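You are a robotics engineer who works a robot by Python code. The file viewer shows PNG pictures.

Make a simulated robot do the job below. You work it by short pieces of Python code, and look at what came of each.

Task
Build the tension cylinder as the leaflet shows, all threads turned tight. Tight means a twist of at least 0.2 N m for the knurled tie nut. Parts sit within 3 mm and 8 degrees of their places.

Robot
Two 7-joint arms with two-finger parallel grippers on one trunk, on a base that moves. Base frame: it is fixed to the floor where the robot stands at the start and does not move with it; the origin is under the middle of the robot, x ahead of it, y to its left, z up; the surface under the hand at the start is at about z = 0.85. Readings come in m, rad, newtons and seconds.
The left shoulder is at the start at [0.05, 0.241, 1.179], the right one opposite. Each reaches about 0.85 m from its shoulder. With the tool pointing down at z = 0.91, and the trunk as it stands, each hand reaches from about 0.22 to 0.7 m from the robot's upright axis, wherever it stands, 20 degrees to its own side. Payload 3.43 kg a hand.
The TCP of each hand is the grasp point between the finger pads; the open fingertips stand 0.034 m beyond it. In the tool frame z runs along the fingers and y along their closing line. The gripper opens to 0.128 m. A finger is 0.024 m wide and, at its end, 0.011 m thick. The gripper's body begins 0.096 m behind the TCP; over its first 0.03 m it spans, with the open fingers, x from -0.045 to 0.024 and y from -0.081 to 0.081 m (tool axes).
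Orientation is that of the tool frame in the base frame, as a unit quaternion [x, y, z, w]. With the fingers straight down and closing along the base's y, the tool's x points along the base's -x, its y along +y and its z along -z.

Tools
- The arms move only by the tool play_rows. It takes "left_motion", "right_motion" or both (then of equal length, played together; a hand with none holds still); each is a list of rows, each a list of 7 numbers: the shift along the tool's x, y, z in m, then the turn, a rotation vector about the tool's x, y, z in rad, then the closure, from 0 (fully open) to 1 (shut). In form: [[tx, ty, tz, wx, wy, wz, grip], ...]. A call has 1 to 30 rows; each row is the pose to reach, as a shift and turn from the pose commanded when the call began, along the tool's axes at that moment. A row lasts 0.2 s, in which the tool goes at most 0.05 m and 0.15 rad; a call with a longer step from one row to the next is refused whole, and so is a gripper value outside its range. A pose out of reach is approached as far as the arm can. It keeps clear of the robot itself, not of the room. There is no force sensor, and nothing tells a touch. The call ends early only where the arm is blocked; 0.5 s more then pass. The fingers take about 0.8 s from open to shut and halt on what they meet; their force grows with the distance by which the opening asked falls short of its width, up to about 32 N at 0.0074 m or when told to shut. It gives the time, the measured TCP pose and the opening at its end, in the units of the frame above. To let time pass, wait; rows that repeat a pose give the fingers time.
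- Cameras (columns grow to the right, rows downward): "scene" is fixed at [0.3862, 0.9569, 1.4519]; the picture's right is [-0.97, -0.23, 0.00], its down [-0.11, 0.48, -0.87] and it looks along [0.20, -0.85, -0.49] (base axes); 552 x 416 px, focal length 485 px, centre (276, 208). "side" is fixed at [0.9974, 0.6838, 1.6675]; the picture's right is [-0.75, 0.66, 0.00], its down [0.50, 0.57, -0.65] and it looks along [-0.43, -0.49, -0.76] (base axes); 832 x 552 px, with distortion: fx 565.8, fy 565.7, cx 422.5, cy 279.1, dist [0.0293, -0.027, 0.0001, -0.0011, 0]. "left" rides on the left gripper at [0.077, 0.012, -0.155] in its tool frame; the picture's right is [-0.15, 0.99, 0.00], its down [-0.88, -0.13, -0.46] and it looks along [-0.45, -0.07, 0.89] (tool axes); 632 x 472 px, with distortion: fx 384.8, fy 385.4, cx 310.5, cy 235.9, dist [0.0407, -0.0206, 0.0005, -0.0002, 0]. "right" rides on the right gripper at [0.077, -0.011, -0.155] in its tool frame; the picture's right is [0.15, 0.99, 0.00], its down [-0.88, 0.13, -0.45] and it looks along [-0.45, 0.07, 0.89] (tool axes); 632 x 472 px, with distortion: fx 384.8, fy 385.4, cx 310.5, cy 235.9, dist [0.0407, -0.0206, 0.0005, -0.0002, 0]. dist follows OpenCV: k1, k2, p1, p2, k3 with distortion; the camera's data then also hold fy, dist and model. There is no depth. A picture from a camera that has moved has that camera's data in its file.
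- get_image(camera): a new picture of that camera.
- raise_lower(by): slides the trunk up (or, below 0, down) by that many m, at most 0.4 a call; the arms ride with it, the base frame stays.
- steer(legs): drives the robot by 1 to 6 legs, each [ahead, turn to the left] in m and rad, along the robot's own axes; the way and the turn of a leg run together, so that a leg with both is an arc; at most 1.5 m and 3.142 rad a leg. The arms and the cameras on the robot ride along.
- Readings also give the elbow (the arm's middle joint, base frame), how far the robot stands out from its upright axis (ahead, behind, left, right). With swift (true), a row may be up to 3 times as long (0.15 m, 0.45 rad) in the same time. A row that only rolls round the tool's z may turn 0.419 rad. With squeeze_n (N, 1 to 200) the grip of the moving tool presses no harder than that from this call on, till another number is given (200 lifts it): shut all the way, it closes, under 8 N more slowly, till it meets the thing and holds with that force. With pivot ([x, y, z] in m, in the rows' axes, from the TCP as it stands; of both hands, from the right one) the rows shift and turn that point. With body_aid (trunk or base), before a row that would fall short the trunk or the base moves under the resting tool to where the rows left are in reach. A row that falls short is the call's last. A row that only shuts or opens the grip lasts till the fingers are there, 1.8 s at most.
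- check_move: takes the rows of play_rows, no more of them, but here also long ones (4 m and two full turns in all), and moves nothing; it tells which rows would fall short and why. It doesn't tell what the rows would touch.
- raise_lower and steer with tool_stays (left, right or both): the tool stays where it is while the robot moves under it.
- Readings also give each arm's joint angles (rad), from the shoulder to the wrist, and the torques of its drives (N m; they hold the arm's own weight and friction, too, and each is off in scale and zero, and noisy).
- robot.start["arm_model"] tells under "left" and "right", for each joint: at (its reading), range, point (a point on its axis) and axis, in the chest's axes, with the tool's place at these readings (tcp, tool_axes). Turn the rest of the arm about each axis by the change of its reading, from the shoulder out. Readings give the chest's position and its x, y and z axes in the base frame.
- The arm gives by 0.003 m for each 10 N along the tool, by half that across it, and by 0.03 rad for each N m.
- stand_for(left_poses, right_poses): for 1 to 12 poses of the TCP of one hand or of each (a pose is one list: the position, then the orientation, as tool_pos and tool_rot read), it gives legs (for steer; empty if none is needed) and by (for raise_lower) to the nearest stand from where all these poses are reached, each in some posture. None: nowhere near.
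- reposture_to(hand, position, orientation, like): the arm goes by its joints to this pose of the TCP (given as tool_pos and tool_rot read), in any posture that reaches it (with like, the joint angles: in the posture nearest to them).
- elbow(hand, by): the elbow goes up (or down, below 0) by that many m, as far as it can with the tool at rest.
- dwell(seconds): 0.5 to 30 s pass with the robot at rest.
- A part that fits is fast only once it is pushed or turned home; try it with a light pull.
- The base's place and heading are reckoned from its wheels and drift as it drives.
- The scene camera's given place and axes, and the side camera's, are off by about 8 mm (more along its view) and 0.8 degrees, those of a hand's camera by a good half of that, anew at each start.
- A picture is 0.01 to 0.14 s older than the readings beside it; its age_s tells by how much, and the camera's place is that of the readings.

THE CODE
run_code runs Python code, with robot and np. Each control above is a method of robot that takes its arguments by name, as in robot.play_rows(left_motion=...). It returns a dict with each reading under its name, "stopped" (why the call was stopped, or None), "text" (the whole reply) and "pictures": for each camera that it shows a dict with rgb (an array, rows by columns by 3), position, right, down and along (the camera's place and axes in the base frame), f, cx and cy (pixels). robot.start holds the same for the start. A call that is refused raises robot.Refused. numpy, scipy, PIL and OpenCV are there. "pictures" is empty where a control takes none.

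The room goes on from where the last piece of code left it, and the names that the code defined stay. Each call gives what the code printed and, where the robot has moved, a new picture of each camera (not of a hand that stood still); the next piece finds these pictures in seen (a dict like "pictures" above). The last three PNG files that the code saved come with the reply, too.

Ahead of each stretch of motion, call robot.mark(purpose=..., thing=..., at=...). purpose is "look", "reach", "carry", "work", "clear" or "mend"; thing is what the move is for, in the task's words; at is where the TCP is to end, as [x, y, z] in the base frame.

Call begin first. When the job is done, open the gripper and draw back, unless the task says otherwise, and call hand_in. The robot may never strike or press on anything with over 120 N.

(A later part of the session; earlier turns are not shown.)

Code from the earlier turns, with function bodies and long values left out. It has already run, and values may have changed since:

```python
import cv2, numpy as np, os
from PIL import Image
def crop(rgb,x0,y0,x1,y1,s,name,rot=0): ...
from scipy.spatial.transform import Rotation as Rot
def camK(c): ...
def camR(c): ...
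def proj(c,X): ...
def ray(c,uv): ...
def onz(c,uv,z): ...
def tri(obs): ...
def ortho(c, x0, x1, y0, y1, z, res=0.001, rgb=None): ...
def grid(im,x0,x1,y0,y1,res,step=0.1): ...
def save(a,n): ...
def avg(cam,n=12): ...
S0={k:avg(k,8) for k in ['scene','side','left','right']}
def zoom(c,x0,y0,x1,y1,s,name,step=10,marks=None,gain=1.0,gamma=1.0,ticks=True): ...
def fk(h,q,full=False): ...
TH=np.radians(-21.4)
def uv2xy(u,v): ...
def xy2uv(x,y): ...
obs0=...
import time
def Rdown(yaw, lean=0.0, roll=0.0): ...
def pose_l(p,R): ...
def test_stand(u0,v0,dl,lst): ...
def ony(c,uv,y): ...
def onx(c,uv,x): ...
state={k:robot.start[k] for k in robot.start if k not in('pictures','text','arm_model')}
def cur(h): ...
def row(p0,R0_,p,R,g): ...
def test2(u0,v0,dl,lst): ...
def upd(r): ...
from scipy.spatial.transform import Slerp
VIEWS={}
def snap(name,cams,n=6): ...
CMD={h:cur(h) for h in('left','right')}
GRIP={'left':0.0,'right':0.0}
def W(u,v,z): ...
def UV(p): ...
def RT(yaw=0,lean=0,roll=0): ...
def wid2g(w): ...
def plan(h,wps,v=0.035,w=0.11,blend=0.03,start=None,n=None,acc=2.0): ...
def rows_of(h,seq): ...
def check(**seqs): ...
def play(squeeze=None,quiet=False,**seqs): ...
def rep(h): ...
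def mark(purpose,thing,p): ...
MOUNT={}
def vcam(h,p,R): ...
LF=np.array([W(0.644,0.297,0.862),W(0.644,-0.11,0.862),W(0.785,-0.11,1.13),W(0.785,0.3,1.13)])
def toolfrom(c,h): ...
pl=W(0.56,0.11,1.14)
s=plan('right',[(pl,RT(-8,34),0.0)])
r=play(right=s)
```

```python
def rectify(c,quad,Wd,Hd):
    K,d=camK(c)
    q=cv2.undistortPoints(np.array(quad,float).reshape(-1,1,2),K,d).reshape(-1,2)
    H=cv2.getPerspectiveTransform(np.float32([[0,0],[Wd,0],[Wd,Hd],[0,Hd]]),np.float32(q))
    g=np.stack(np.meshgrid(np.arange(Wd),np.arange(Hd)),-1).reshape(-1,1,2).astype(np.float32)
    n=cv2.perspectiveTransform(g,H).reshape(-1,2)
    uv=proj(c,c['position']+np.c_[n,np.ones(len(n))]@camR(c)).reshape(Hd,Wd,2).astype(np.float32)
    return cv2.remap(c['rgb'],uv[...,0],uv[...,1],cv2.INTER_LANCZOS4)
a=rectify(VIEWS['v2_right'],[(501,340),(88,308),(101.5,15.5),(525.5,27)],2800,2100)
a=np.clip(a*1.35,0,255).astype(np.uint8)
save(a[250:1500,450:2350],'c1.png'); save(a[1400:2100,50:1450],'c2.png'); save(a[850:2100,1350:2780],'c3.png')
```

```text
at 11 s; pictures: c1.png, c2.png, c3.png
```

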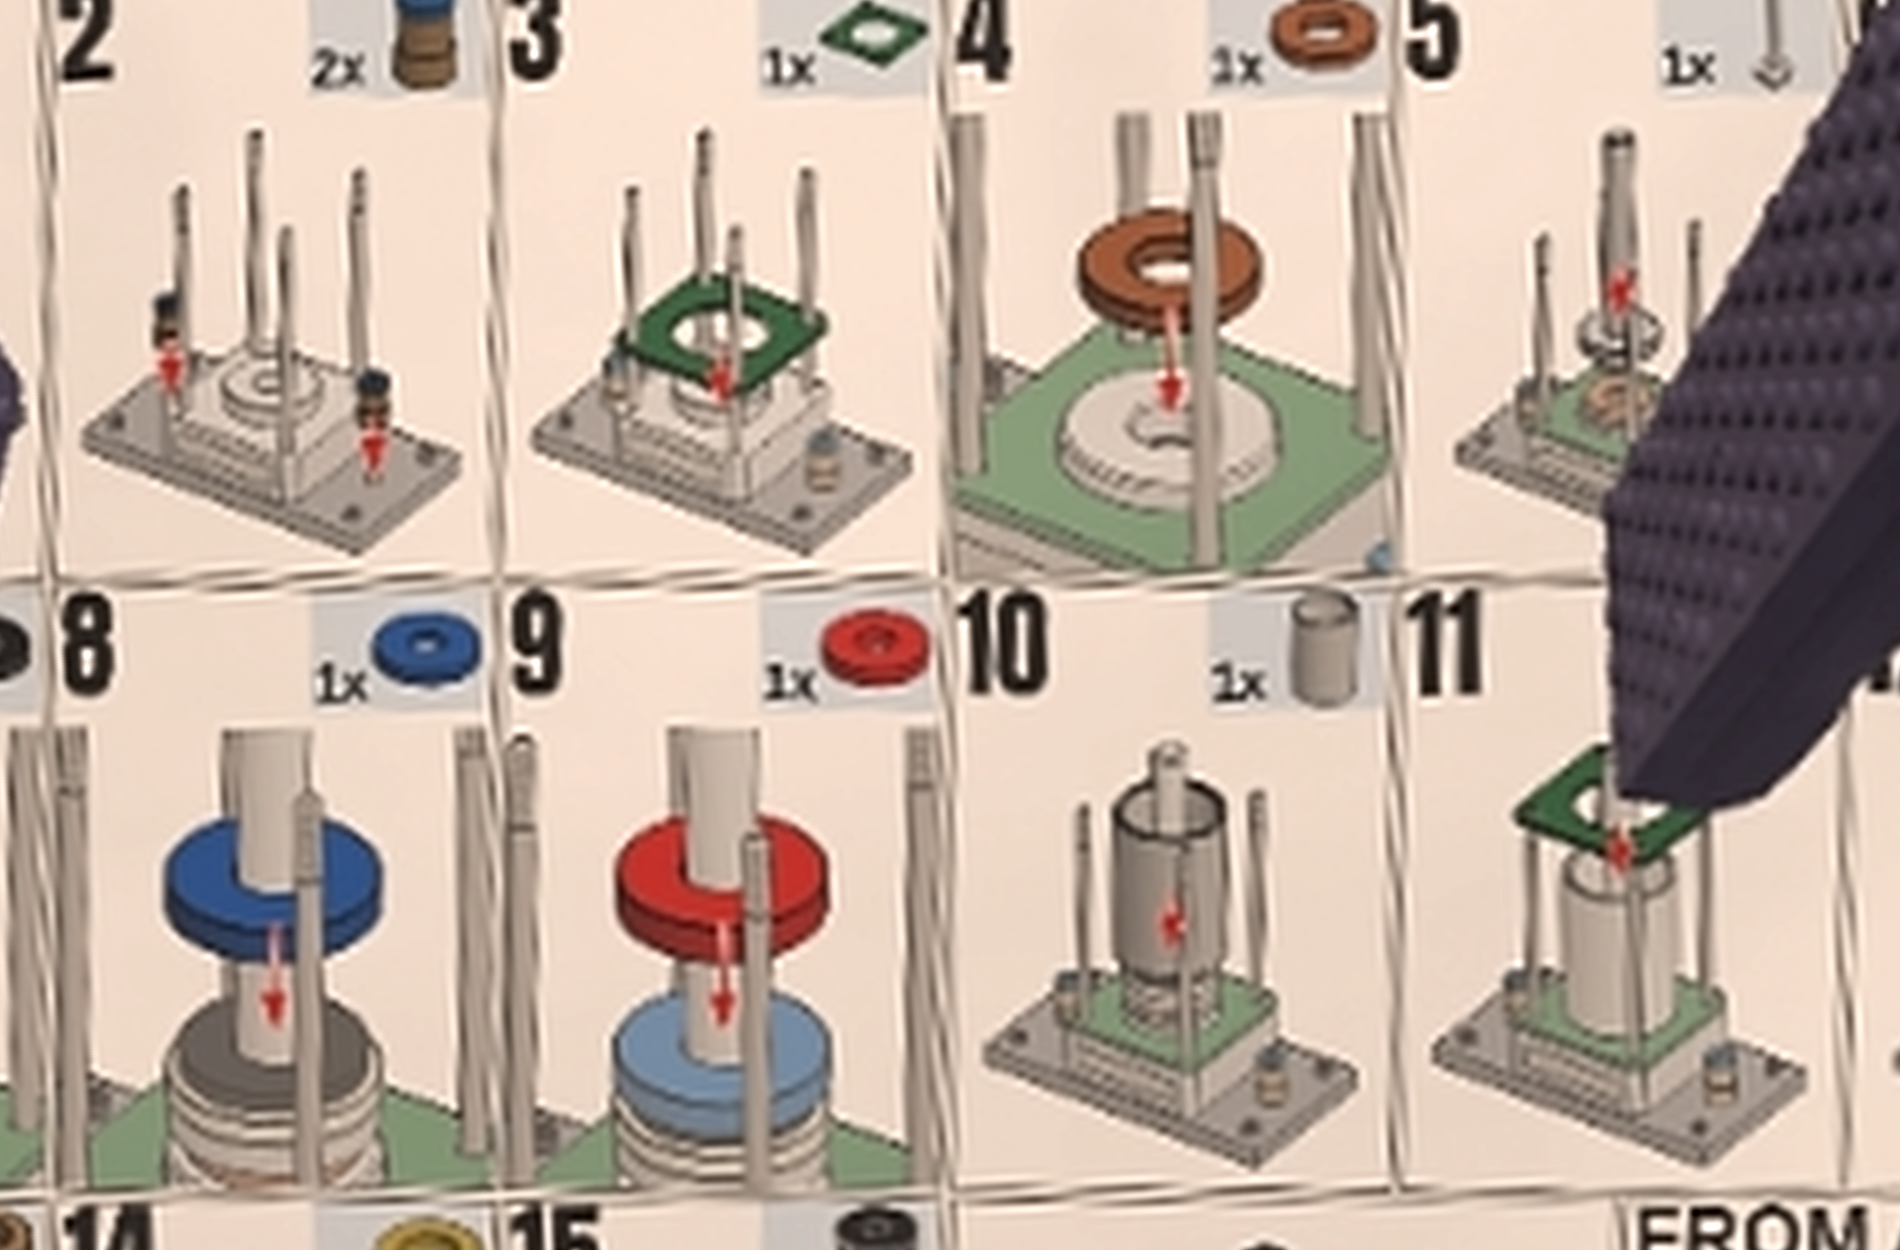

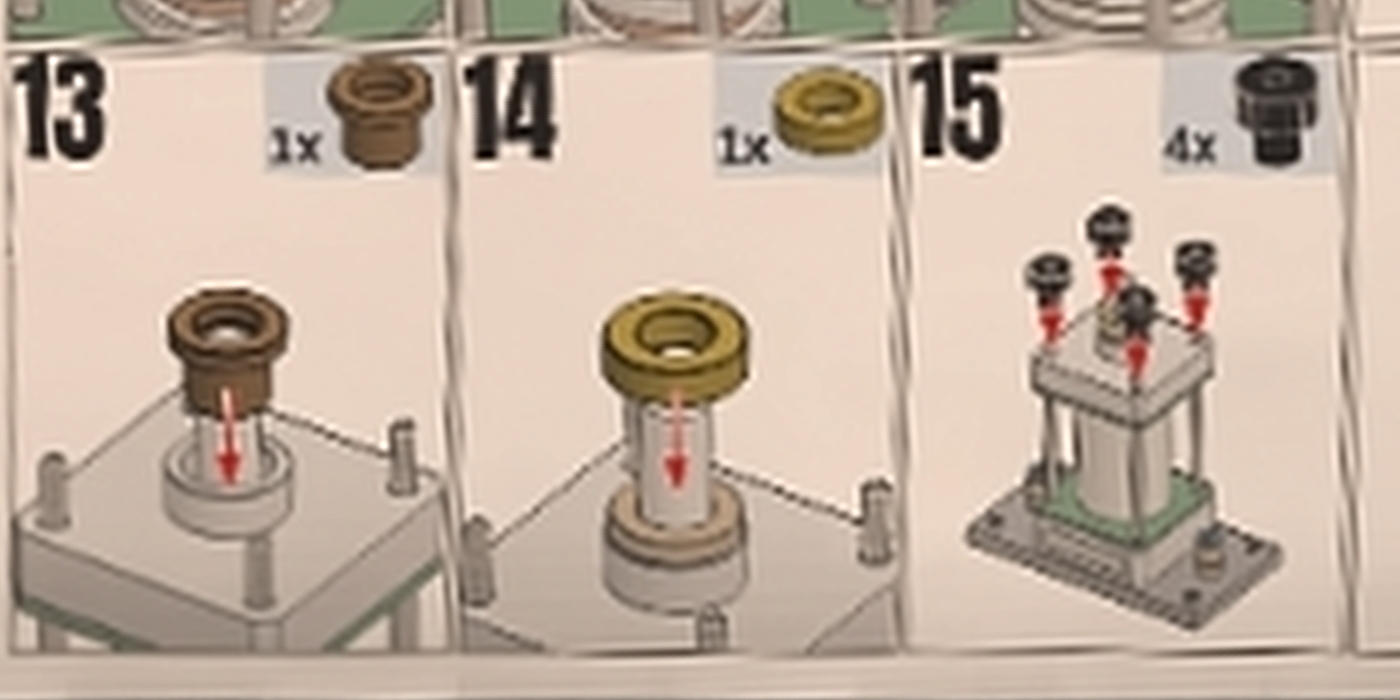

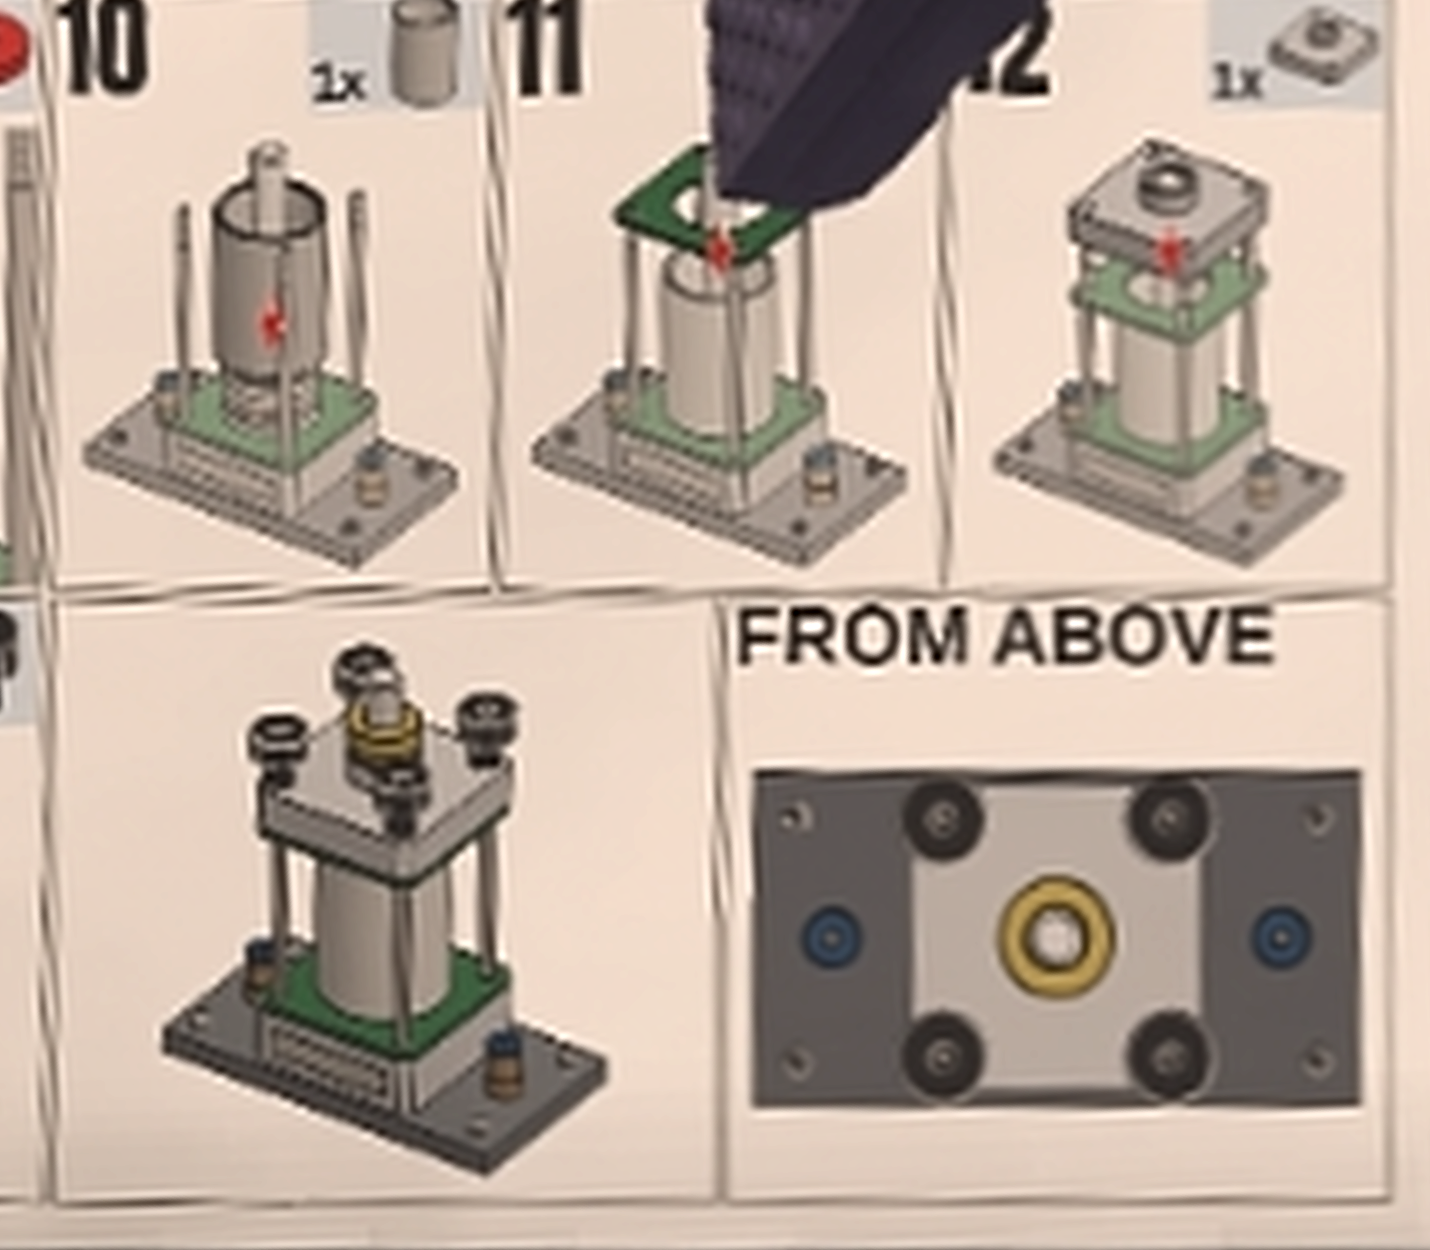

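```python
NOM={}
for h,sg in(('left',1),('right',-1)):
    NOM[h]=(np.array([0.077,0.012 if sg>0 else -0.011,-0.155]),MOUNT[h][1])
def toolcam(h,mount=None):
    t,Rm=mount if mount is not None else NOM[h]
    c=dict(VIEWS['v1_'+h]); c['position']=t; c['right'],c['down'],c['along']=Rm; return c
def fingerpts(w):
    return np.array([[x,s*w/2,z] for s in(-1,1) for x in(-0.012,0.012) for z in np.arange(0.034,-0.09,-0.01)])
for h,nm in(('left','c1.png'),('right','c2.png')):
    c=VIEWS['v1_'+h]
    zoom(c,0,140,632,420,2.9,nm,20,marks=proj(toolcam(h),fingerpts(0.128)),gain=1.2,gamma=0.7)
zoom(VIEWS['v1_side'],440,90,560,300,6,'c3.png',10,gain=1.2,gamma=0.8)
```

```text
at 11 s; pictures: c1.png, c2.png, c3.png
```

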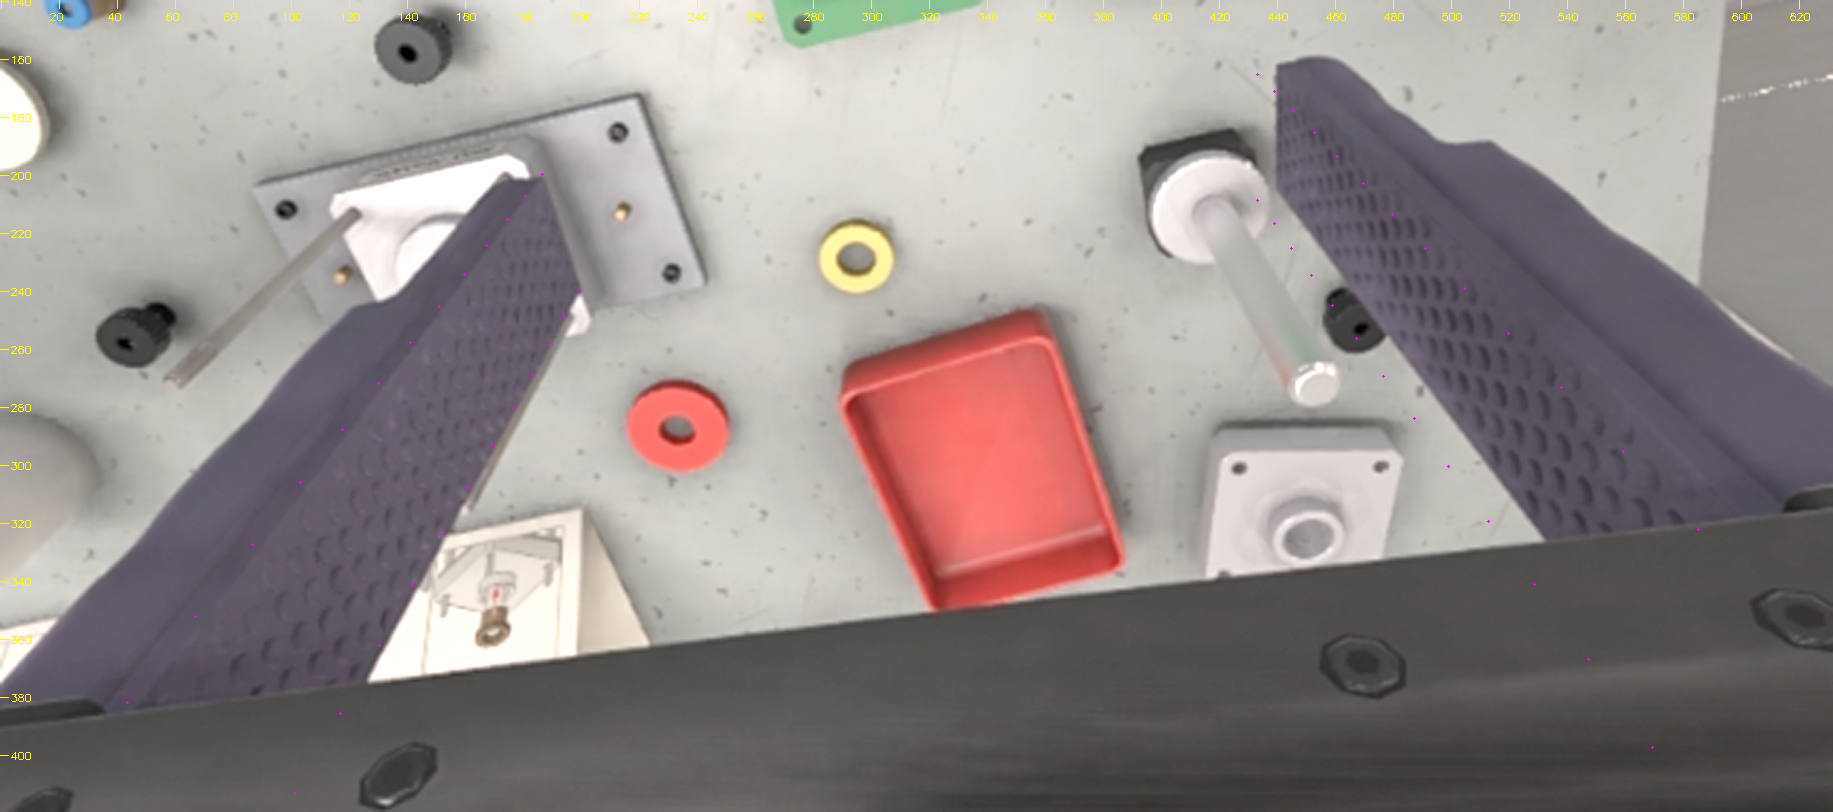

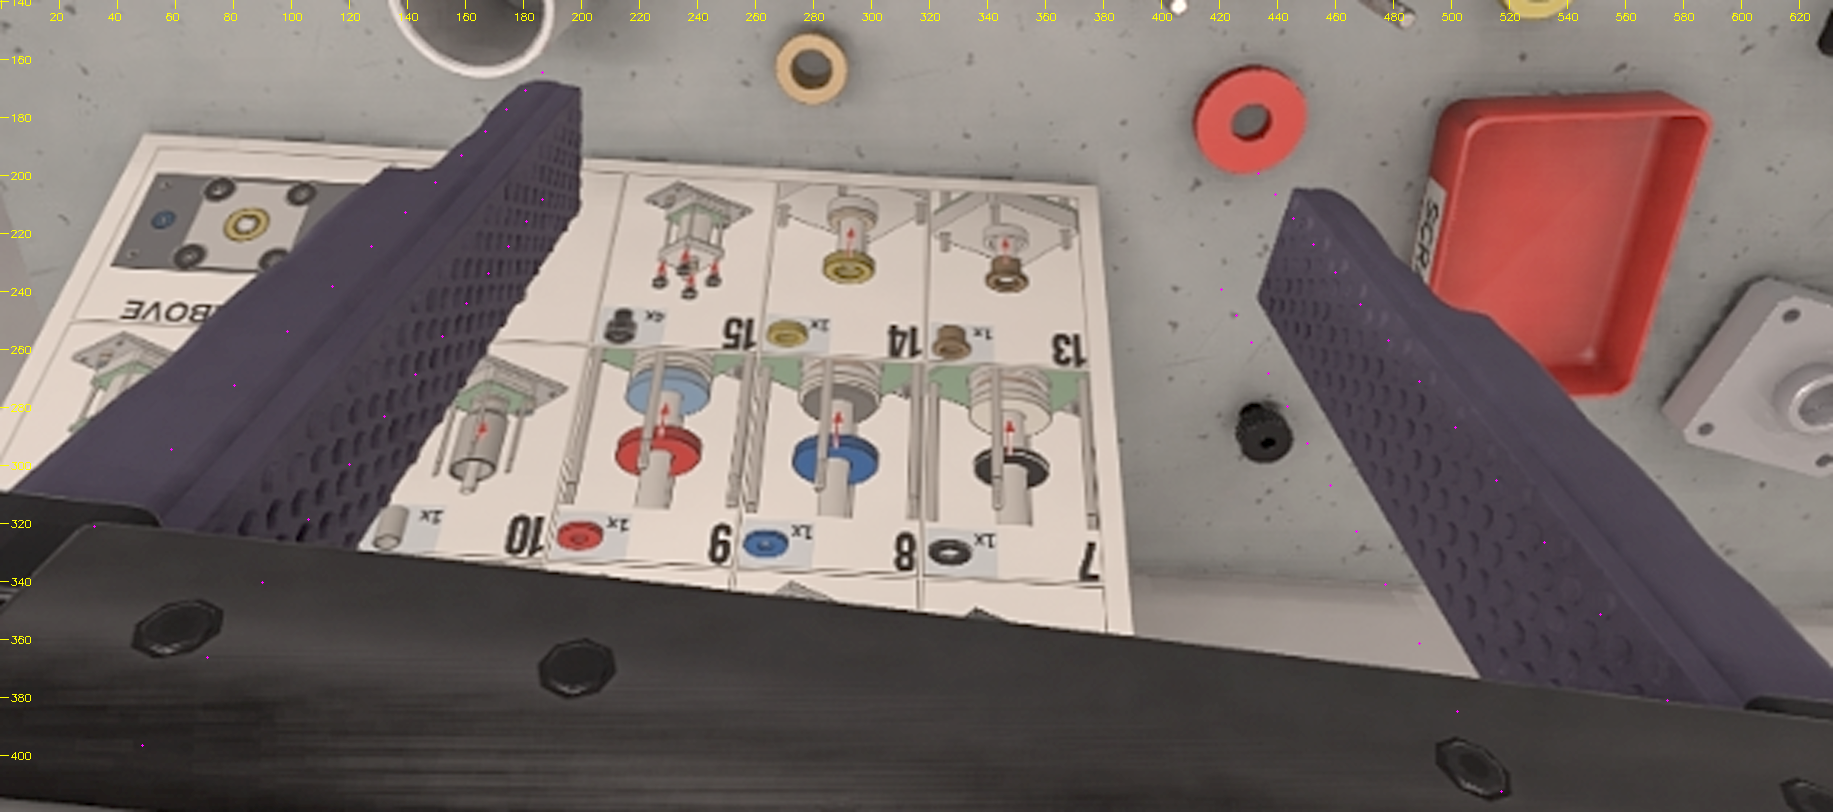

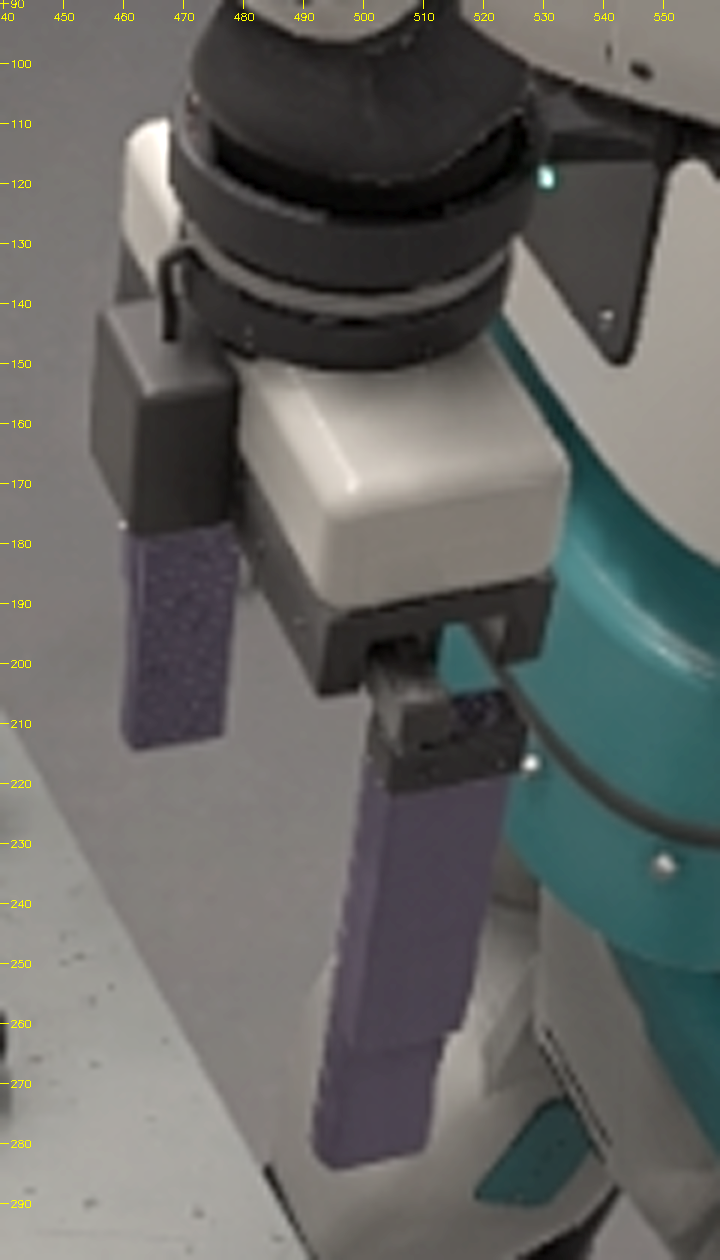

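```python
from scipy.optimize import least_squares
from scipy.sparse import lil_matrix
from scipy import ndimage as ndi
# tool pose of each view: mean of tool reading and camera reading through the nominal mount
NOMR={'left':np.array([[-0.1472,0.9891,0],[-0.8804,-0.1310,-0.4558],[-0.4508,-0.0671,0.8901]]),'right':np.array([[0.1468,0.9892,0],[-0.8802,0.1306,-0.4563],[-0.4513,0.0670,0.8898]])}
for h in NOMR:
    u_,s_,vt_=np.linalg.svd(NOMR[h]); NOM[h]=(NOM[h][0],u_@vt_); MOUNT[h]=NOM[h]
def viewpose(c):
    p2,R2=toolfrom(c,c['cam'])
    ps=[c['tool_p'],p2]; Rs=[c['tool_R'],R2]
    return np.mean(ps,0),Rot.from_matrix(np.array(Rs)).mean().as_matrix()
for n,c in VIEWS.items():
    if c['cam'] in NOM:
        p2,R2=toolfrom(c,c['cam']); print(n,((p2-c['tool_p'])*1000).round(1),(Rot.from_matrix(R2@c['tool_R'].T).as_rotvec()*1000).round(1))
        c['tp'],c['tR']=viewpose(c)
TIP={'left':[((0.0098,-0.064,0.034),(186.7,201.7)),((-0.0098,-0.064,0.034),(199.5,240)),((0.0098,0.064,0.034),(439.5,162)),((-0.0098,0.064,0.034),(439.5,204))],
'right':[((0.0098,-0.064,0.034),(199.5,170)),((-0.0098,-0.064,0.034),(199.5,210.5)),((0.0098,0.064,0.034),(445.5,204.5)),((-0.0098,0.064,0.034),(433,242))]}
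CAL={'m_left':np.zeros(6),'m_right':np.zeros(6),'f_scene':np.zeros(6),'f_side':np.zeros(6),'odo':np.zeros(3),'zt':np.array([0.0]),'arm':np.zeros(3)}
def rv(x): return cv2.Rodrigues(np.asarray(x,float))[0]
def mount(h,cal=None):
    cal=cal or CAL; m=cal['m_'+h]
    return NOM[h][0]+m[:3],NOM[h][1]@rv(m[3:]).T
def setcam(c,pos,Rc):
    d={k:c[k] for k in('f','cx','cy','fy','dist','rgb','cam') if k in c}; d['position']=pos; d['right'],d['down'],d['along']=Rc; return d
def vtool(n,cal=None):
    cal=cal or CAL; c=VIEWS[n]
    d=cal.get('p_'+n,np.zeros(6)); p=c['tp']+d[:3]; R=rv(d[3:])@c['tR']
    if n.startswith('v0_'):
        o=cal['odo']; Rz=rv([0,0,o[2]]); p=Rz@p+[o[0],o[1],0]; R=Rz@R
    return p,R
def cam(n,cal=None):
    cal=cal or CAL; c=VIEWS[n]; h=c['cam']
    if h in('scene','side'):
        f=cal['f_'+h]; return setcam(c,c['position']+f[:3],camR(c)@rv(f[3:]).T)
    p,R=vtool(n,cal); t,Rm=mount(h,cal)
    return setcam(c,p+R@t,Rm@R.T)
def tcam(h,cal=None):
    t,Rm=mount(h,cal); return setcam(VIEWS['v1_'+h],t,Rm)
def ba(obs,pts,planar,extra=None,verbose=True,nfev=30):
    """obs: list (view,ptname,uv,sigma)"""
    views=sorted({o[0] for o in obs})
    for n in views:
        if VIEWS[n]['cam'] in NOM: CAL.setdefault('p_'+n,np.zeros(6))
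    keys=['m_left','m_right','f_scene','f_side','odo','zt']+['p_'+n for n in views if VIEWS[n]['cam'] in NOM]
    sig={'m':np.r_[[0.004]*3,[0.008]*3],'f':np.r_[[0.02]*3,[0.025]*3],'o':np.array([0.015,0.015,0.025]),'z':np.array([0.01]),'p':np.r_[[0.0007]*3,[0.0015]*3]}
    off={};i=0
    for k in keys: off[k]=slice(i,i+len(CAL[k])); i+=len(CAL[k])
    nc=i; names=sorted({o[1] for o in obs}); idx={n:j for j,n in enumerate(names)}
    pl=np.array([n in planar for n in names])
    x0=np.r_[np.concatenate([CAL[k] for k in keys]),np.array([pts[n] for n in names]).ravel()]
    sg=np.concatenate([sig[k[0]]*(VIEWS[k[2:]].get('sig',1.0) if k[0]=='p' else 1) for k in keys])
    byv={n:[o for o in obs if o[0]==n] for n in views}
    arr={n:(np.array([idx[o[1]] for o in b]),np.array([o[2] for o in b],float),np.array([o[3] for o in b])) for n,b in byv.items()}
    def unpack(x):
        cal=dict(CAL); cal.update({k:x[off[k]] for k in keys}); return cal,x[nc:].reshape(-1,3)
    def res(x):
        cal,X=unpack(x); out=[]
        for n in views:
            I,U,S=arr[n]; e=(proj(cam(n,cal),X[I])-U)/S[:,None]
            m=np.linalg.norm(e,axis=1,keepdims=True); out.append((e/np.sqrt(np.sqrt(1+(m/2)**2))).ravel())
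        out.append((X[pl,2]-0.85-cal['zt'][0])/0.00005)
        out.append(x[:nc]/sg)
        for h in TIP: out.append(((proj(tcam(h,cal),[t[0] for t in TIP[h]])-[t[1] for t in TIP[h]])/1.0).ravel())
        if extra: out.append(extra(cal))
        return np.concatenate(out)
    r0=res(x0); Sp=lil_matrix((len(r0),len(x0)),dtype=int); Sp[:,:nc]=1; j=0
    for n in views:
        for a in arr[n][0]: Sp[j:j+2,nc+3*a:nc+3*a+3]=1; j+=2
    for a in np.where(pl)[0]: Sp[j,nc+3*a+2]=1; j+=1
    from scipy.optimize._numdiff import approx_derivative, group_columns
    import scipy.sparse as sp, scipy.sparse.linalg as spl
    Sp=Sp.tocsr(); grp=group_columns(Sp); x=x0.copy(); lam=1e-6
    for it in range(nfev):
        r=res(x); J=approx_derivative(res,x,method='2-point',abs_step=1e-7,f0=r,sparsity=(Sp,grp)).tocsr()
        H=(J.T@J).tocsc(); g=J.T@r
        while True:
            dx=-spl.spsolve(H+lam*sp.diags(H.diagonal()+1e-9),g)
            c1=(res(x+dx)**2).sum()
            if c1<=(r**2).sum() or lam>1e3: break
            lam*=10
        x=x+dx; lam=max(lam/10,1e-9)
        if (r**2).sum()-c1<0.02: break
    cal,X=unpack(x); CAL.update({k:np.array(v) for k,v in cal.items()})
    for n in names: pts[n]=X[idx[n]].copy()
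    if verbose:
        E=np.zeros((len(x),nc)); E[:nc]=np.eye(nc); sd_=np.sqrt(np.diag(spl.splu(H).solve(E)[:nc]))
        print('iters',it,'cost',round(c1,1),'n',len(r))
        for k in keys:
            if verbose>1 or k[0]!='p': print(k,(CAL[k]*1000).round(1),'+-',(sd_[off[k]]*1000).round(1))
        print({n:(len(arr[n][0]),round(float(np.median(np.linalg.norm(proj(cam(n),X[arr[n][0]])-arr[n][1],axis=1))),2)) for n in views})
        for h in TIP: print(h,'tip',(proj(tcam(h),[t[0] for t in TIP[h]])-[t[1] for t in TIP[h]]).round(1).tolist())
MAN=[]
nm={id(S0[k]):'v0_'+k for k in S0}
for k,o in obs0.items():
    for c,uv in o: MAN.append((nm[id(c)],k,uv,0.7))
for k,uv in {'nutA':(140.3,157.5),'nutB':(42.5,257.7),'studL':(214,212.5),'studR':(117.5,234.3),'yellow':(295,227.5),'red':(233.3,287),'gasA':(297,112),'gasB':(404,84),'nutD':(468.5,252.5),'rod':(453.5,272),'cap':(450.5,324),'fitA':(23,143)}.items(): MAN.append(('v1_left',k,uv,0.7))
for k,uv in {'bush':(279.5,162.5),'red':(431,181),'nutC':(436.5,292),'nutB':(266,78.5),'barrel':(163,137),'boss':(419,86),'studR':(355,78.5),'studL':(469,86.5),'yellow':(532,133)}.items(): MAN.append(('v1_right',k,uv,0.7))
PT={k:tri(o)[0] for k,o in obs0.items()}
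ba(MAN,PT,set(),verbose=2)
for k in PT: print(k,UV(PT[k]).round(4))
```

```text
v1_left [-3.6 -0.3  0. ] [ 0.  -0.3 -0.2]
v1_right [-0.9 -0.2  1.3] [-0.1 -0.5  0.2]
v0_left [-1. -0.  1.] [-2.8  1.1  0.3]
v0_right [ 1.8 -0.3  2. ] [ 1.1  0.6 -1.2]
v2_right [-0.1  0.2 -0.1] [-1.6  0.5 -1.4]
iters 12 cost 82.7 n 226
m_left [-2.  -2.1  5.1 -2.5 -2.9 10.9] +- [0.8 1.1 0.8 4.7 4.3 2.8]
m_right [-0.3 -5.6  0.8  3.9  5.3  2. ] +- [1.  1.1 0.8 4.8 4.9 3.2]
f_scene [-9.4  1.5 -7.   7.8 16.3  4.2] +- [4.8 5.4 5.4 5.6 5.9 3.8]
f_side [-1.8 -3.4 -3.9  1.4  4.4  3. ] +- [7.3 4.3 5.9 6.1 6.9 3.4]
odo [ 0.4 -6.8  8. ] +- [1.7 2.3 3. ]
zt [0.] +- [10.]
p_v0_left [-0.1 -0.2 -0.1 -0.4  0.3  0.2] +- [0.7 0.7 0.7 1.4 1.4 1.4]
p_v0_right [ 0.1  0.2  0.2  0.6 -0.2 -0.4] +- [0.7 0.7 0.7 1.4 1.4 1.4]
p_v1_left [ 0.3  0.1  0.2  0.1 -0.6 -0.1] +- [0.6 0.7 0.6 1.4 1.4 1.4]
p_v1_right [-0.3 -0.1 -0.3 -0.4  0.5  0.4] +- [0.6 0.7 0.7 1.4 1.4 1.4]
{'v0_left': (7, 0.42), 'v0_right': (11, 0.31), 'v0_scene': (20, 0.22), 'v0_side': (20, 0.19), 'v1_left': (12, 0.26), 'v1_right': (9, 0.35)}
left tip [[0.5, 1.9], [-1.1, -2.9], [0.1, 2.9], [0.3, -2.3]]
right tip [[-0.1, 2.4], [-0.7, -2.5], [-0.5, 2.3], [1.2, -2.4]]
fitA [0.362  0.196  0.8678]
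fitB [0.7851 0.476  0.8687]
nutA [0.4055 0.312  0.8704]
nutB [0.4951 0.1396 0.869 ]
nutC [0.7597 0.3823 0.8688]
nutD [0.614  0.6567 0.8705]
white [0.3904 0.1305 0.8583]
blue [0.3902 0.0501 0.8591]
orange [ 0.3909 -0.0297  0.8572]
black [ 0.3897 -0.1089  0.8561]
red [0.6047 0.347  0.8527]
yellow [0.5379 0.4526 0.8541]
bush [0.589  0.156  0.8645]
barrel [0.5527 0.0408 0.9228]
cap [0.7121 0.6231 0.8831]
rod [0.5421 0.5997 1.0038]
gasA [0.4015 0.4904 0.856 ]
gasB [0.4013 0.6062 0.8568]
boss [0.491  0.3008 0.8894]
studL [0.491  0.3636 0.8607]
studR [0.4905 0.237  0.8601]
at 11 s; pictures: none, as the robot has not moved
```

```python
for h in TIP: TIP[h]=[((np.sign(p[0])*0.0087,p[1],p[2]),uv) for p,uv in TIP[h]]
def orthoT(c,u0,u1,v0,v1,z,res):
    us=u1-np.arange(int(round((u1-u0)/res)))*res; vs=v1-np.arange(int(round((v1-v0)/res)))*res
    U,V=np.meshgrid(us,vs,indexing='ij'); xy=uv2xy(U,V)
    X=np.stack([xy[0],xy[1],np.full(U.shape,z)],-1)
    uv=proj(c,X).astype(np.float32)
    return cv2.remap(c['rgb'],uv[...,0],uv[...,1],cv2.INTER_CUBIC)
def ZT(): return 0.85+CAL['zt'][0]
def specks(n,thr=0.035):
    c=cam(n); rgb=c['rgb'].astype(np.float32); g=rgb.mean(2)
    gp=[]
    # footprint of a pixel on the bench
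    bg=cv2.medianBlur(g.astype(np.uint8),11).astype(np.float32)
    bg=cv2.GaussianBlur(bg,(0,0),2)
    d=cv2.GaussianBlur((bg-g)/np.maximum(bg,1),(0,0),1.0)
    mx=(d==ndi.maximum_filter(d,7))&(d>thr)&(d<0.5)
    sat=cv2.GaussianBlur((rgb.max(2)-rgb.min(2))/np.maximum(g,1),(0,0),2)
    gb=cv2.GaussianBlur(bg,(0,0),1); gr=ndi.maximum_filter(np.hypot(*np.gradient(gb))/np.maximum(gb,1),5)
    ys,xs=np.nonzero(mx&(sat<0.16)&(gr<0.012)&(bg>60))
    out=[]
    for y,x in zip(ys,xs):
        if y<7 or x<7 or y>g.shape[0]-8 or x>g.shape[1]-8: continue
        w=d[y-4:y+5,x-4:x+5]-0.45*d[y,x]; lab,_=ndi.label(w>0); w=w*(lab==lab[4,4])
        if (w[0].any() or w[-1].any() or w[:,0].any() or w[:,-1].any()): continue
        cy,cx=ndi.center_of_mass(w); out.append((x-4+cx,y-4+cy))
    out=np.array(out).reshape(-1,2)
    if len(out)==0: return out
    X=onz(c,out,ZT()); uv=xy2uv(X[:,0],X[:,1])
    ok=(uv[0]>0.35)&(uv[0]<0.82)&(uv[1]>-0.18)&(uv[1]<0.78)&~((uv[0]>0.63)&(uv[1]<0.31))
    return out[ok]
from scipy.spatial import cKDTree
SPK={}
def matchspecks(names,tol=0.002):
    allp=[];
    for n in names:
        if n not in SPK: SPK[n]=specks(n)
        if len(SPK[n])==0: continue
        X=onz(cam(n),SPK[n],ZT())
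        allp+=[(n,uv,x) for uv,x in zip(SPK[n],X)]
    X=np.array([a[2][:2] for a in allp]); T=cKDTree(X)
    import scipy.sparse as sp
    pr=np.array(list(T.query_pairs(tol)))
    nc,lab=sp.csgraph.connected_components(sp.coo_matrix((np.ones(len(pr)),(pr[:,0],pr[:,1])),shape=(len(X),len(X))),directed=False)
    obs=[];pts={}
    for l in range(nc):
        I=np.where(lab==l)[0]; vs=[allp[i][0] for i in I]
        if len(I)<2 or len(set(vs))<len(vs) or not any(VIEWS[v]['cam'] in NOM for v in vs): continue
        nm_='s%d'%l; pts[nm_]=np.r_[X[I].mean(0),ZT()]
        obs+=[(allp[i][0],nm_,allp[i][1],0.3) for i in I]
    return obs,pts
ba(MAN,PT,set(),verbose=0)
names=['v0_left','v0_right','v1_left','v1_right','v0_side','v0_scene','v2_right']
for z in np.arange(-0.012,0.006,0.002):
    CAL['zt'][0]=z; o,p=matchspecks(names,0.0015); print(round(z,3),len(o),len(p))
print({n:len(v) for n,v in SPK.items()}, UV(PT['red']))
```

```text
-0.012 10 5
-0.01 24 12
-0.008 100 46
-0.006 278 112
-0.004 311 133
-0.002 181 90
0.0 98 49
0.002 25 12
0.004 6 3
{'v0_left': 38, 'v0_right': 132, 'v1_left': 102, 'v1_right': 133, 'v0_side': 92, 'v0_scene': 43, 'v2_right': 23} [0.60452187 0.34704835 0.85236282]
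at 11 s; pictures: none, as the robot has not moved
```

```python
CAL['zt'][0]=-0.005
def fullba(names,tols=(0.002,0.0015),verbose=1,extra=None):
    for i,tol in enumerate(tols):
        o,p=matchspecks(names,tol); pts=dict(PT); pts.update(p)
        ba(MAN+o,pts,set(p),verbose=verbose if i==len(tols)-1 else 0,extra=extra)
        for k in PT: PT[k]=pts[k]
t0=time.time(); fullba(names,verbose=2); print(time.time()-t0)
for k in PT: print(k,UV(PT[k]).round(4),round(PT[k][2]-ZT(),4))
zoom(VIEWS['v1_right'],320,20,530,170,7,'c1.png',10,gain=1.1)
```

```text
iters 4 cost 290.9 n 1190
m_left [-1.6 -1.2  5.5  2.6 -6.2  9.5] +- [0.4 0.4 0.6 1.3 1.4 2. ]
m_right [ 1.  -5.6  1.4  4.9 -1.6 -0.3] +- [0.4 0.4 0.6 1.3 1.4 1.9]
f_scene [-10.2  -0.   -7.7   5.1  15.8   6.3] +- [2.1 2.1 1.8 1.5 1.5 2.1]
f_side [-4.3  0.9 -3.3 -4.1  2.4  6.8] +- [2.1 1.8 1.5 1.2 1.3 1.9]
odo [ 0.3 -8.8  9.1] +- [0.9 1.1 1.5]
zt [-3.4] +- [1.2]
p_v0_left [ 0.2 -0.1  0.1 -0.4  0.1  0.5] +- [0.6 0.6 0.5 1.2 1.3 1.3]
p_v0_right [-0.2  0.1  0.4  0.9 -0.  -0.3] +- [0.6 0.6 0.5 1.1 1.2 1.3]
p_v1_left [ 0.5  0.1  0.3 -0.3 -0.6  0.1] +- [0.6 0.6 0.5 1.2 1.3 1.2]
p_v1_right [-0.  -0.4 -0.5 -1.5 -0.4  0.3] +- [0.5 0.5 0.5 1.1 1.1 1.2]
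p_v2_right [-0.4  0.4 -0.4  0.4  0.8  0.4] +- [0.6 0.6 0.6 1.4 1.3 1.3]
{'v0_left': (42, 0.1), 'v0_right': (108, 0.07), 'v0_scene': (45, 0.2), 'v0_side': (72, 0.14), 'v1_left': (91, 0.09), 'v1_right': (111, 0.06), 'v2_right': (12, 0.07)}
left tip [[1.0, 3.2], [-1.9, -5.4], [0.3, 5.1], [0.3, -4.1]]
right tip [[-0.1, 4.2], [-0.6, -4.7], [-1.0, 4.6], [1.7, -3.9]]
3.824068307876587
fitA [0.3638 0.1942 0.8694] 0.0227
fitB [0.7865 0.4752 0.8707] 0.0241
nutA [0.4071 0.3106 0.872 ] 0.0254
nutB [0.497  0.1387 0.8714] 0.0248
nutC [0.7613 0.3814 0.8711] 0.0245
nutD [0.6145 0.6555 0.8715] 0.0249
white [0.3923 0.1288 0.861 ] 0.0143
blue [0.3924 0.0489 0.8621] 0.0155
orange [ 0.3933 -0.0304  0.8609] 0.0143
black [ 0.3928 -0.1119  0.8588] 0.0122
red [0.6061 0.3459 0.8547] 0.0081
yellow [0.5396 0.4509 0.8552] 0.0086
bush [0.5907 0.1552 0.8673] 0.0207
barrel [0.5543 0.0413 0.9268] 0.0802
cap [0.7128 0.6223 0.8839] 0.0373
rod [0.542  0.5991 1.005 ] 0.1584
gasA [0.4025 0.4888 0.8573] 0.0107
gasB [0.4021 0.6044 0.8578] 0.0112
boss [0.4926 0.2993 0.8914] 0.0447
studL [0.4928 0.3619 0.862 ] 0.0154
studR [0.4924 0.2356 0.862 ] 0.0154
at 11 s; pictures: c1.png
```

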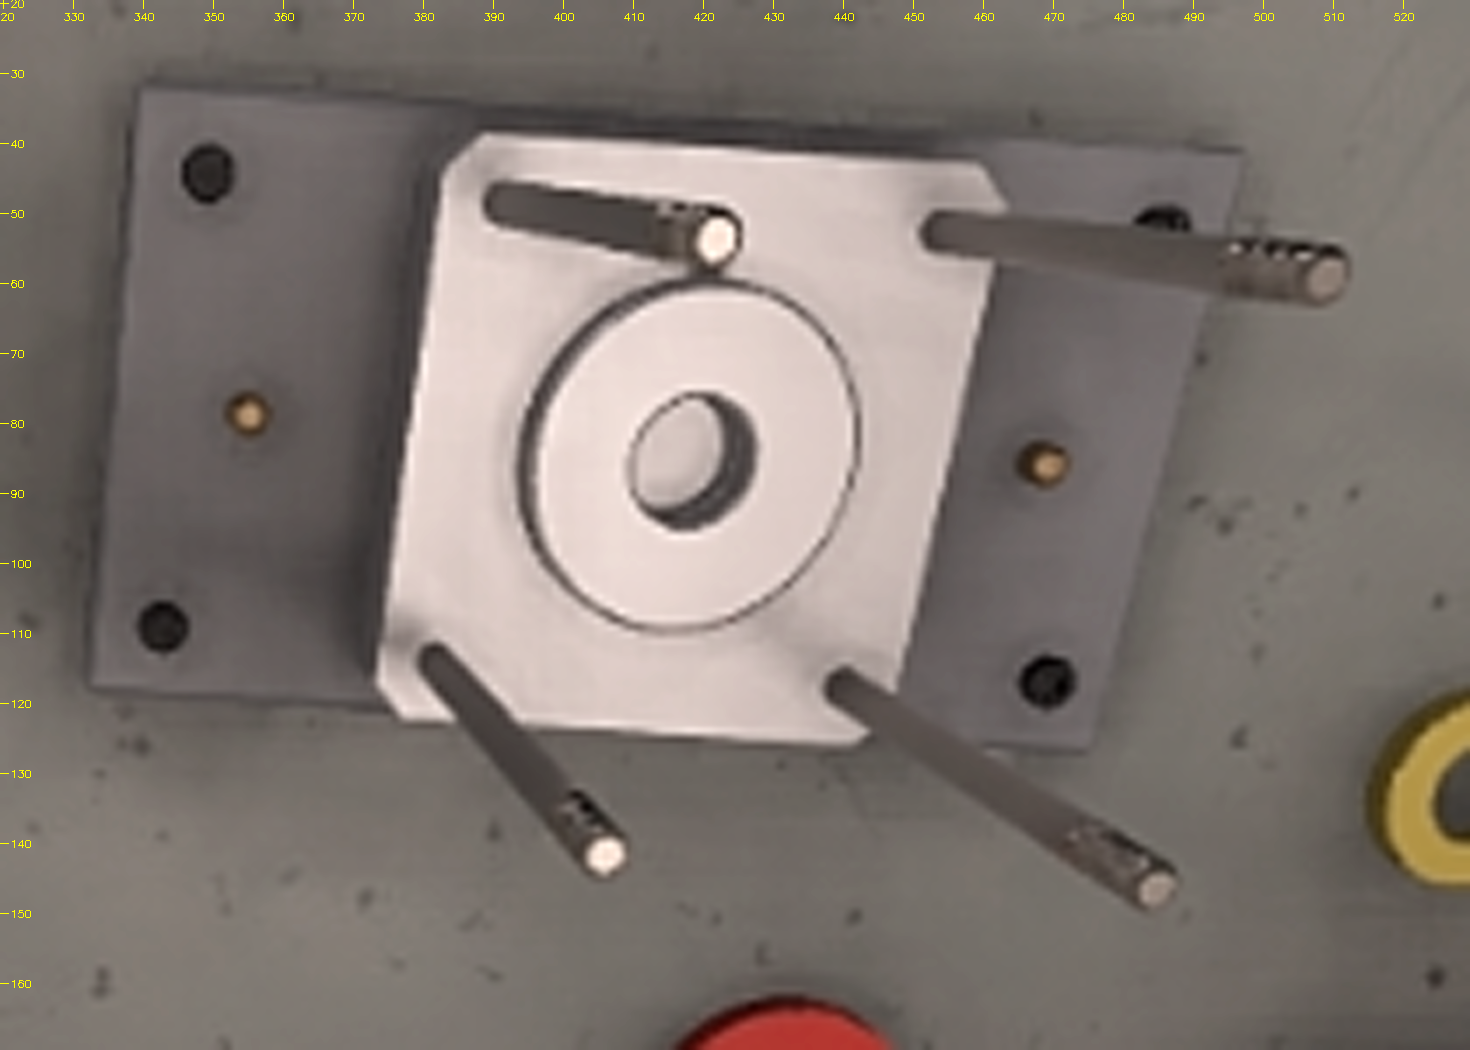

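```python
for h in TIP: TIP[h]=[((np.sign(p[0])*0.011,p[1],p[2]),uv) for p,uv in TIP[h]]
add={'tNR':{'v1_right':(421.5,53.7),'v0_side':(398.5,199),'v0_scene':(302,180),'v1_left':(59.5,271)},
'tNL':{'v1_right':(508.7,58.8),'v0_side':(410.3,222.5),'v0_scene':(284,192)},
'tFR':{'v1_right':(406,141.7),'v0_side':(363.3,207),'v0_scene':(276,171.5)},
'tFL':{'v1_right':(484.5,146.5),'v0_side':(373.7,231),'v0_scene':(258,182.5)},
'bNR':{'v1_right':(391.5,48.3),'v0_side':(400.3,248.5),'v0_scene':(299.7,230.8)},
'bNL':{'v1_right':(454,52.5),'v0_side':(411,271.5),'v0_scene':(283,244.3)},
'bFR':{'v1_right':(381.7,114),'v0_side':(368.3,256.3),'v0_scene':(275.3,221.7)},
'bFL':{'v1_right':(440,117.5),'v0_side':(378,280.3),'v0_scene':(258.2,234.3)}}
def addpts(add,sig=0.7):
    for k,o in add.items():
        if k not in PT: PT[k]=tri([(cam(n),uv) for n,uv in o.items()])[0]
        for n,uv in o.items(): MAN.append((n,k,uv,sig))
addpts(add)
fullba(names)
for k in PT: print(k,UV(PT[k]).round(4),round(PT[k][2]-ZT(),4))
def gridT(im,u0,u1,v0,v1,res,step=0.01,lines=False):
    im=im.copy()
    for x in np.arange(np.ceil(u0/step)*step,u1,step):
        r=int(round((u1-x)/res)); cv2.line(im,(0,r),(im.shape[1] if lines else 8,r),(255,255,0),1); cv2.putText(im,f'{x*1000:.0f}',(10,r+3),0,0.35,(255,255,0),1)
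    for y in np.arange(np.ceil(v0/step)*step,v1,step):
        r=int(round((v1-y)/res)); cv2.line(im,(r,0),(r,im.shape[0] if lines else 8),(255,255,0),1); cv2.putText(im,f'{y*1000:.0f}',(r-10,20),0,0.35,(255,255,0),1)
    return im
def top(n,u,v,z,half=0.04,res=0.0002,gain=1.0,gamma=1.0,step=0.01,cross=True):
    c=cam(n) if isinstance(n,str) else n
    a=orthoT(c,u-half,u+half,v-half,v+half,z,res)
    a=np.clip(255*(a/255.*gain)**gamma,0,255).astype(np.uint8)
    a=gridT(a,u-half,u+half,v-half,v+half,res,step)
    m=int(round(half/res))
    if cross: cv2.drawMarker(a,(m,m),(255,0,255),cv2.MARKER_CROSS,9,1)
    return a
def T_(k): return UV(PT[k])
ims=[top(n,*T_(k),half=0.03,res=0.00015,gain=1.2,gamma=0.7) for n,k in [('v0_right','white'),('v0_right','blue'),('v0_right','orange'),('v0_side','black'),('v1_right','red'),('v1_right','yellow'),('v1_right','bush'),('v1_right','barrel'),('v1_right','nutB'),('v0_right','fitA'),('v1_right','boss'),('v1_left','rod')]]
save(np.vstack([np.hstack(ims[i:i+4]) for i in(0,4,8)]),'c1.png')
ims=[top(n,*T_(k)[:2],ZT()+z,half=0.06,res=0.00025,gain=1.1) for n,k,z in [('v1_left','gasA',0.011),('v1_left','gasB',0.011),('v1_left','cap',0.028),('v0_side','cap',0.028),('v1_right','boss',0.036),('v1_left','rod',0.024)]]
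save(np.vstack([np.hstack(ims[i:i+3]) for i in(0,3)]),'c2.png')
```

```text
iters 3 cost 133.0 n 1252
m_left [-1.2 -1.2  4.8  2.4 -6.1  9.4] +- [0.4 0.4 0.6 1.3 1.4 1.9]
m_right [ 1.5 -5.6  0.8  4.9 -2.1 -0.2] +- [0.4 0.4 0.6 1.3 1.4 1.9]
f_scene [-10.6   0.9  -6.6   5.1  16.    6.3] +- [2.1 2.1 1.8 1.5 1.5 2.1]
f_side [-3.7  1.5 -2.5 -4.1  3.   6.6] +- [2.  1.8 1.5 1.1 1.2 1.9]
odo [ 0.2 -8.7  9.2] +- [0.9 1.1 1.5]
zt [-3.] +- [1.2]
{'v0_left': (42, 0.1), 'v0_right': (109, 0.08), 'v0_scene': (53, 0.2), 'v0_side': (83, 0.16), 'v1_left': (92, 0.1), 'v1_right': (119, 0.06), 'v2_right': (13, 0.06)}
left tip [[0.2, -0.7], [-0.2, -1.5], [-0.2, 1.0], [-0.1, 0.2]]
right tip [[0.4, 0.3], [-0.2, -0.5], [-0.2, 0.8], [0.0, -0.1]]
fitA [0.3633 0.1942 0.8698] 0.0228
fitB [0.7863 0.4754 0.8712] 0.0242
nutA [0.4067 0.3106 0.8724] 0.0254
nutB [0.4966 0.1386 0.8718] 0.0248
nutC [0.7611 0.3815 0.8715] 0.0245
nutD [0.6142 0.6558 0.8719] 0.0249
white [0.3919 0.1287 0.8615] 0.0145
blue [0.3919 0.0488 0.8626] 0.0156
orange [ 0.3928 -0.0304  0.8616] 0.0146
black [ 0.3923 -0.1121  0.8594] 0.0124
red [0.6058 0.346  0.8551] 0.0081
yellow [0.5392 0.451  0.8556] 0.0086
bush [0.5903 0.1552 0.8678] 0.0208
barrel [0.5539 0.0413 0.9274] 0.0804
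cap [0.7126 0.6225 0.8842] 0.0373
rod [0.5418 0.5993 1.0055] 0.1585
gasA [0.402  0.489  0.8577] 0.0107
gasB [0.4017 0.6047 0.8582] 0.0112
boss [0.4922 0.2993 0.8918] 0.0448
studL [0.4924 0.362  0.8625] 0.0155
studR [0.492  0.2356 0.8625] 0.0155
tNR [0.4603 0.2668 1.0051] 0.1581
tNL [0.4602 0.331  1.0054] 0.1584
tFR [0.5245 0.2669 1.0062] 0.1592
tFL [0.5244 0.3307 1.0065] 0.1595
bNR [0.4602 0.267  0.882 ] 0.035
bNL [0.4603 0.3309 0.8821] 0.0351
bFR [0.5244 0.2668 0.8821] 0.0351
bFL [0.5242 0.3311 0.8821] 0.0351
at 11 s; pictures: c1.png, c2.png
```

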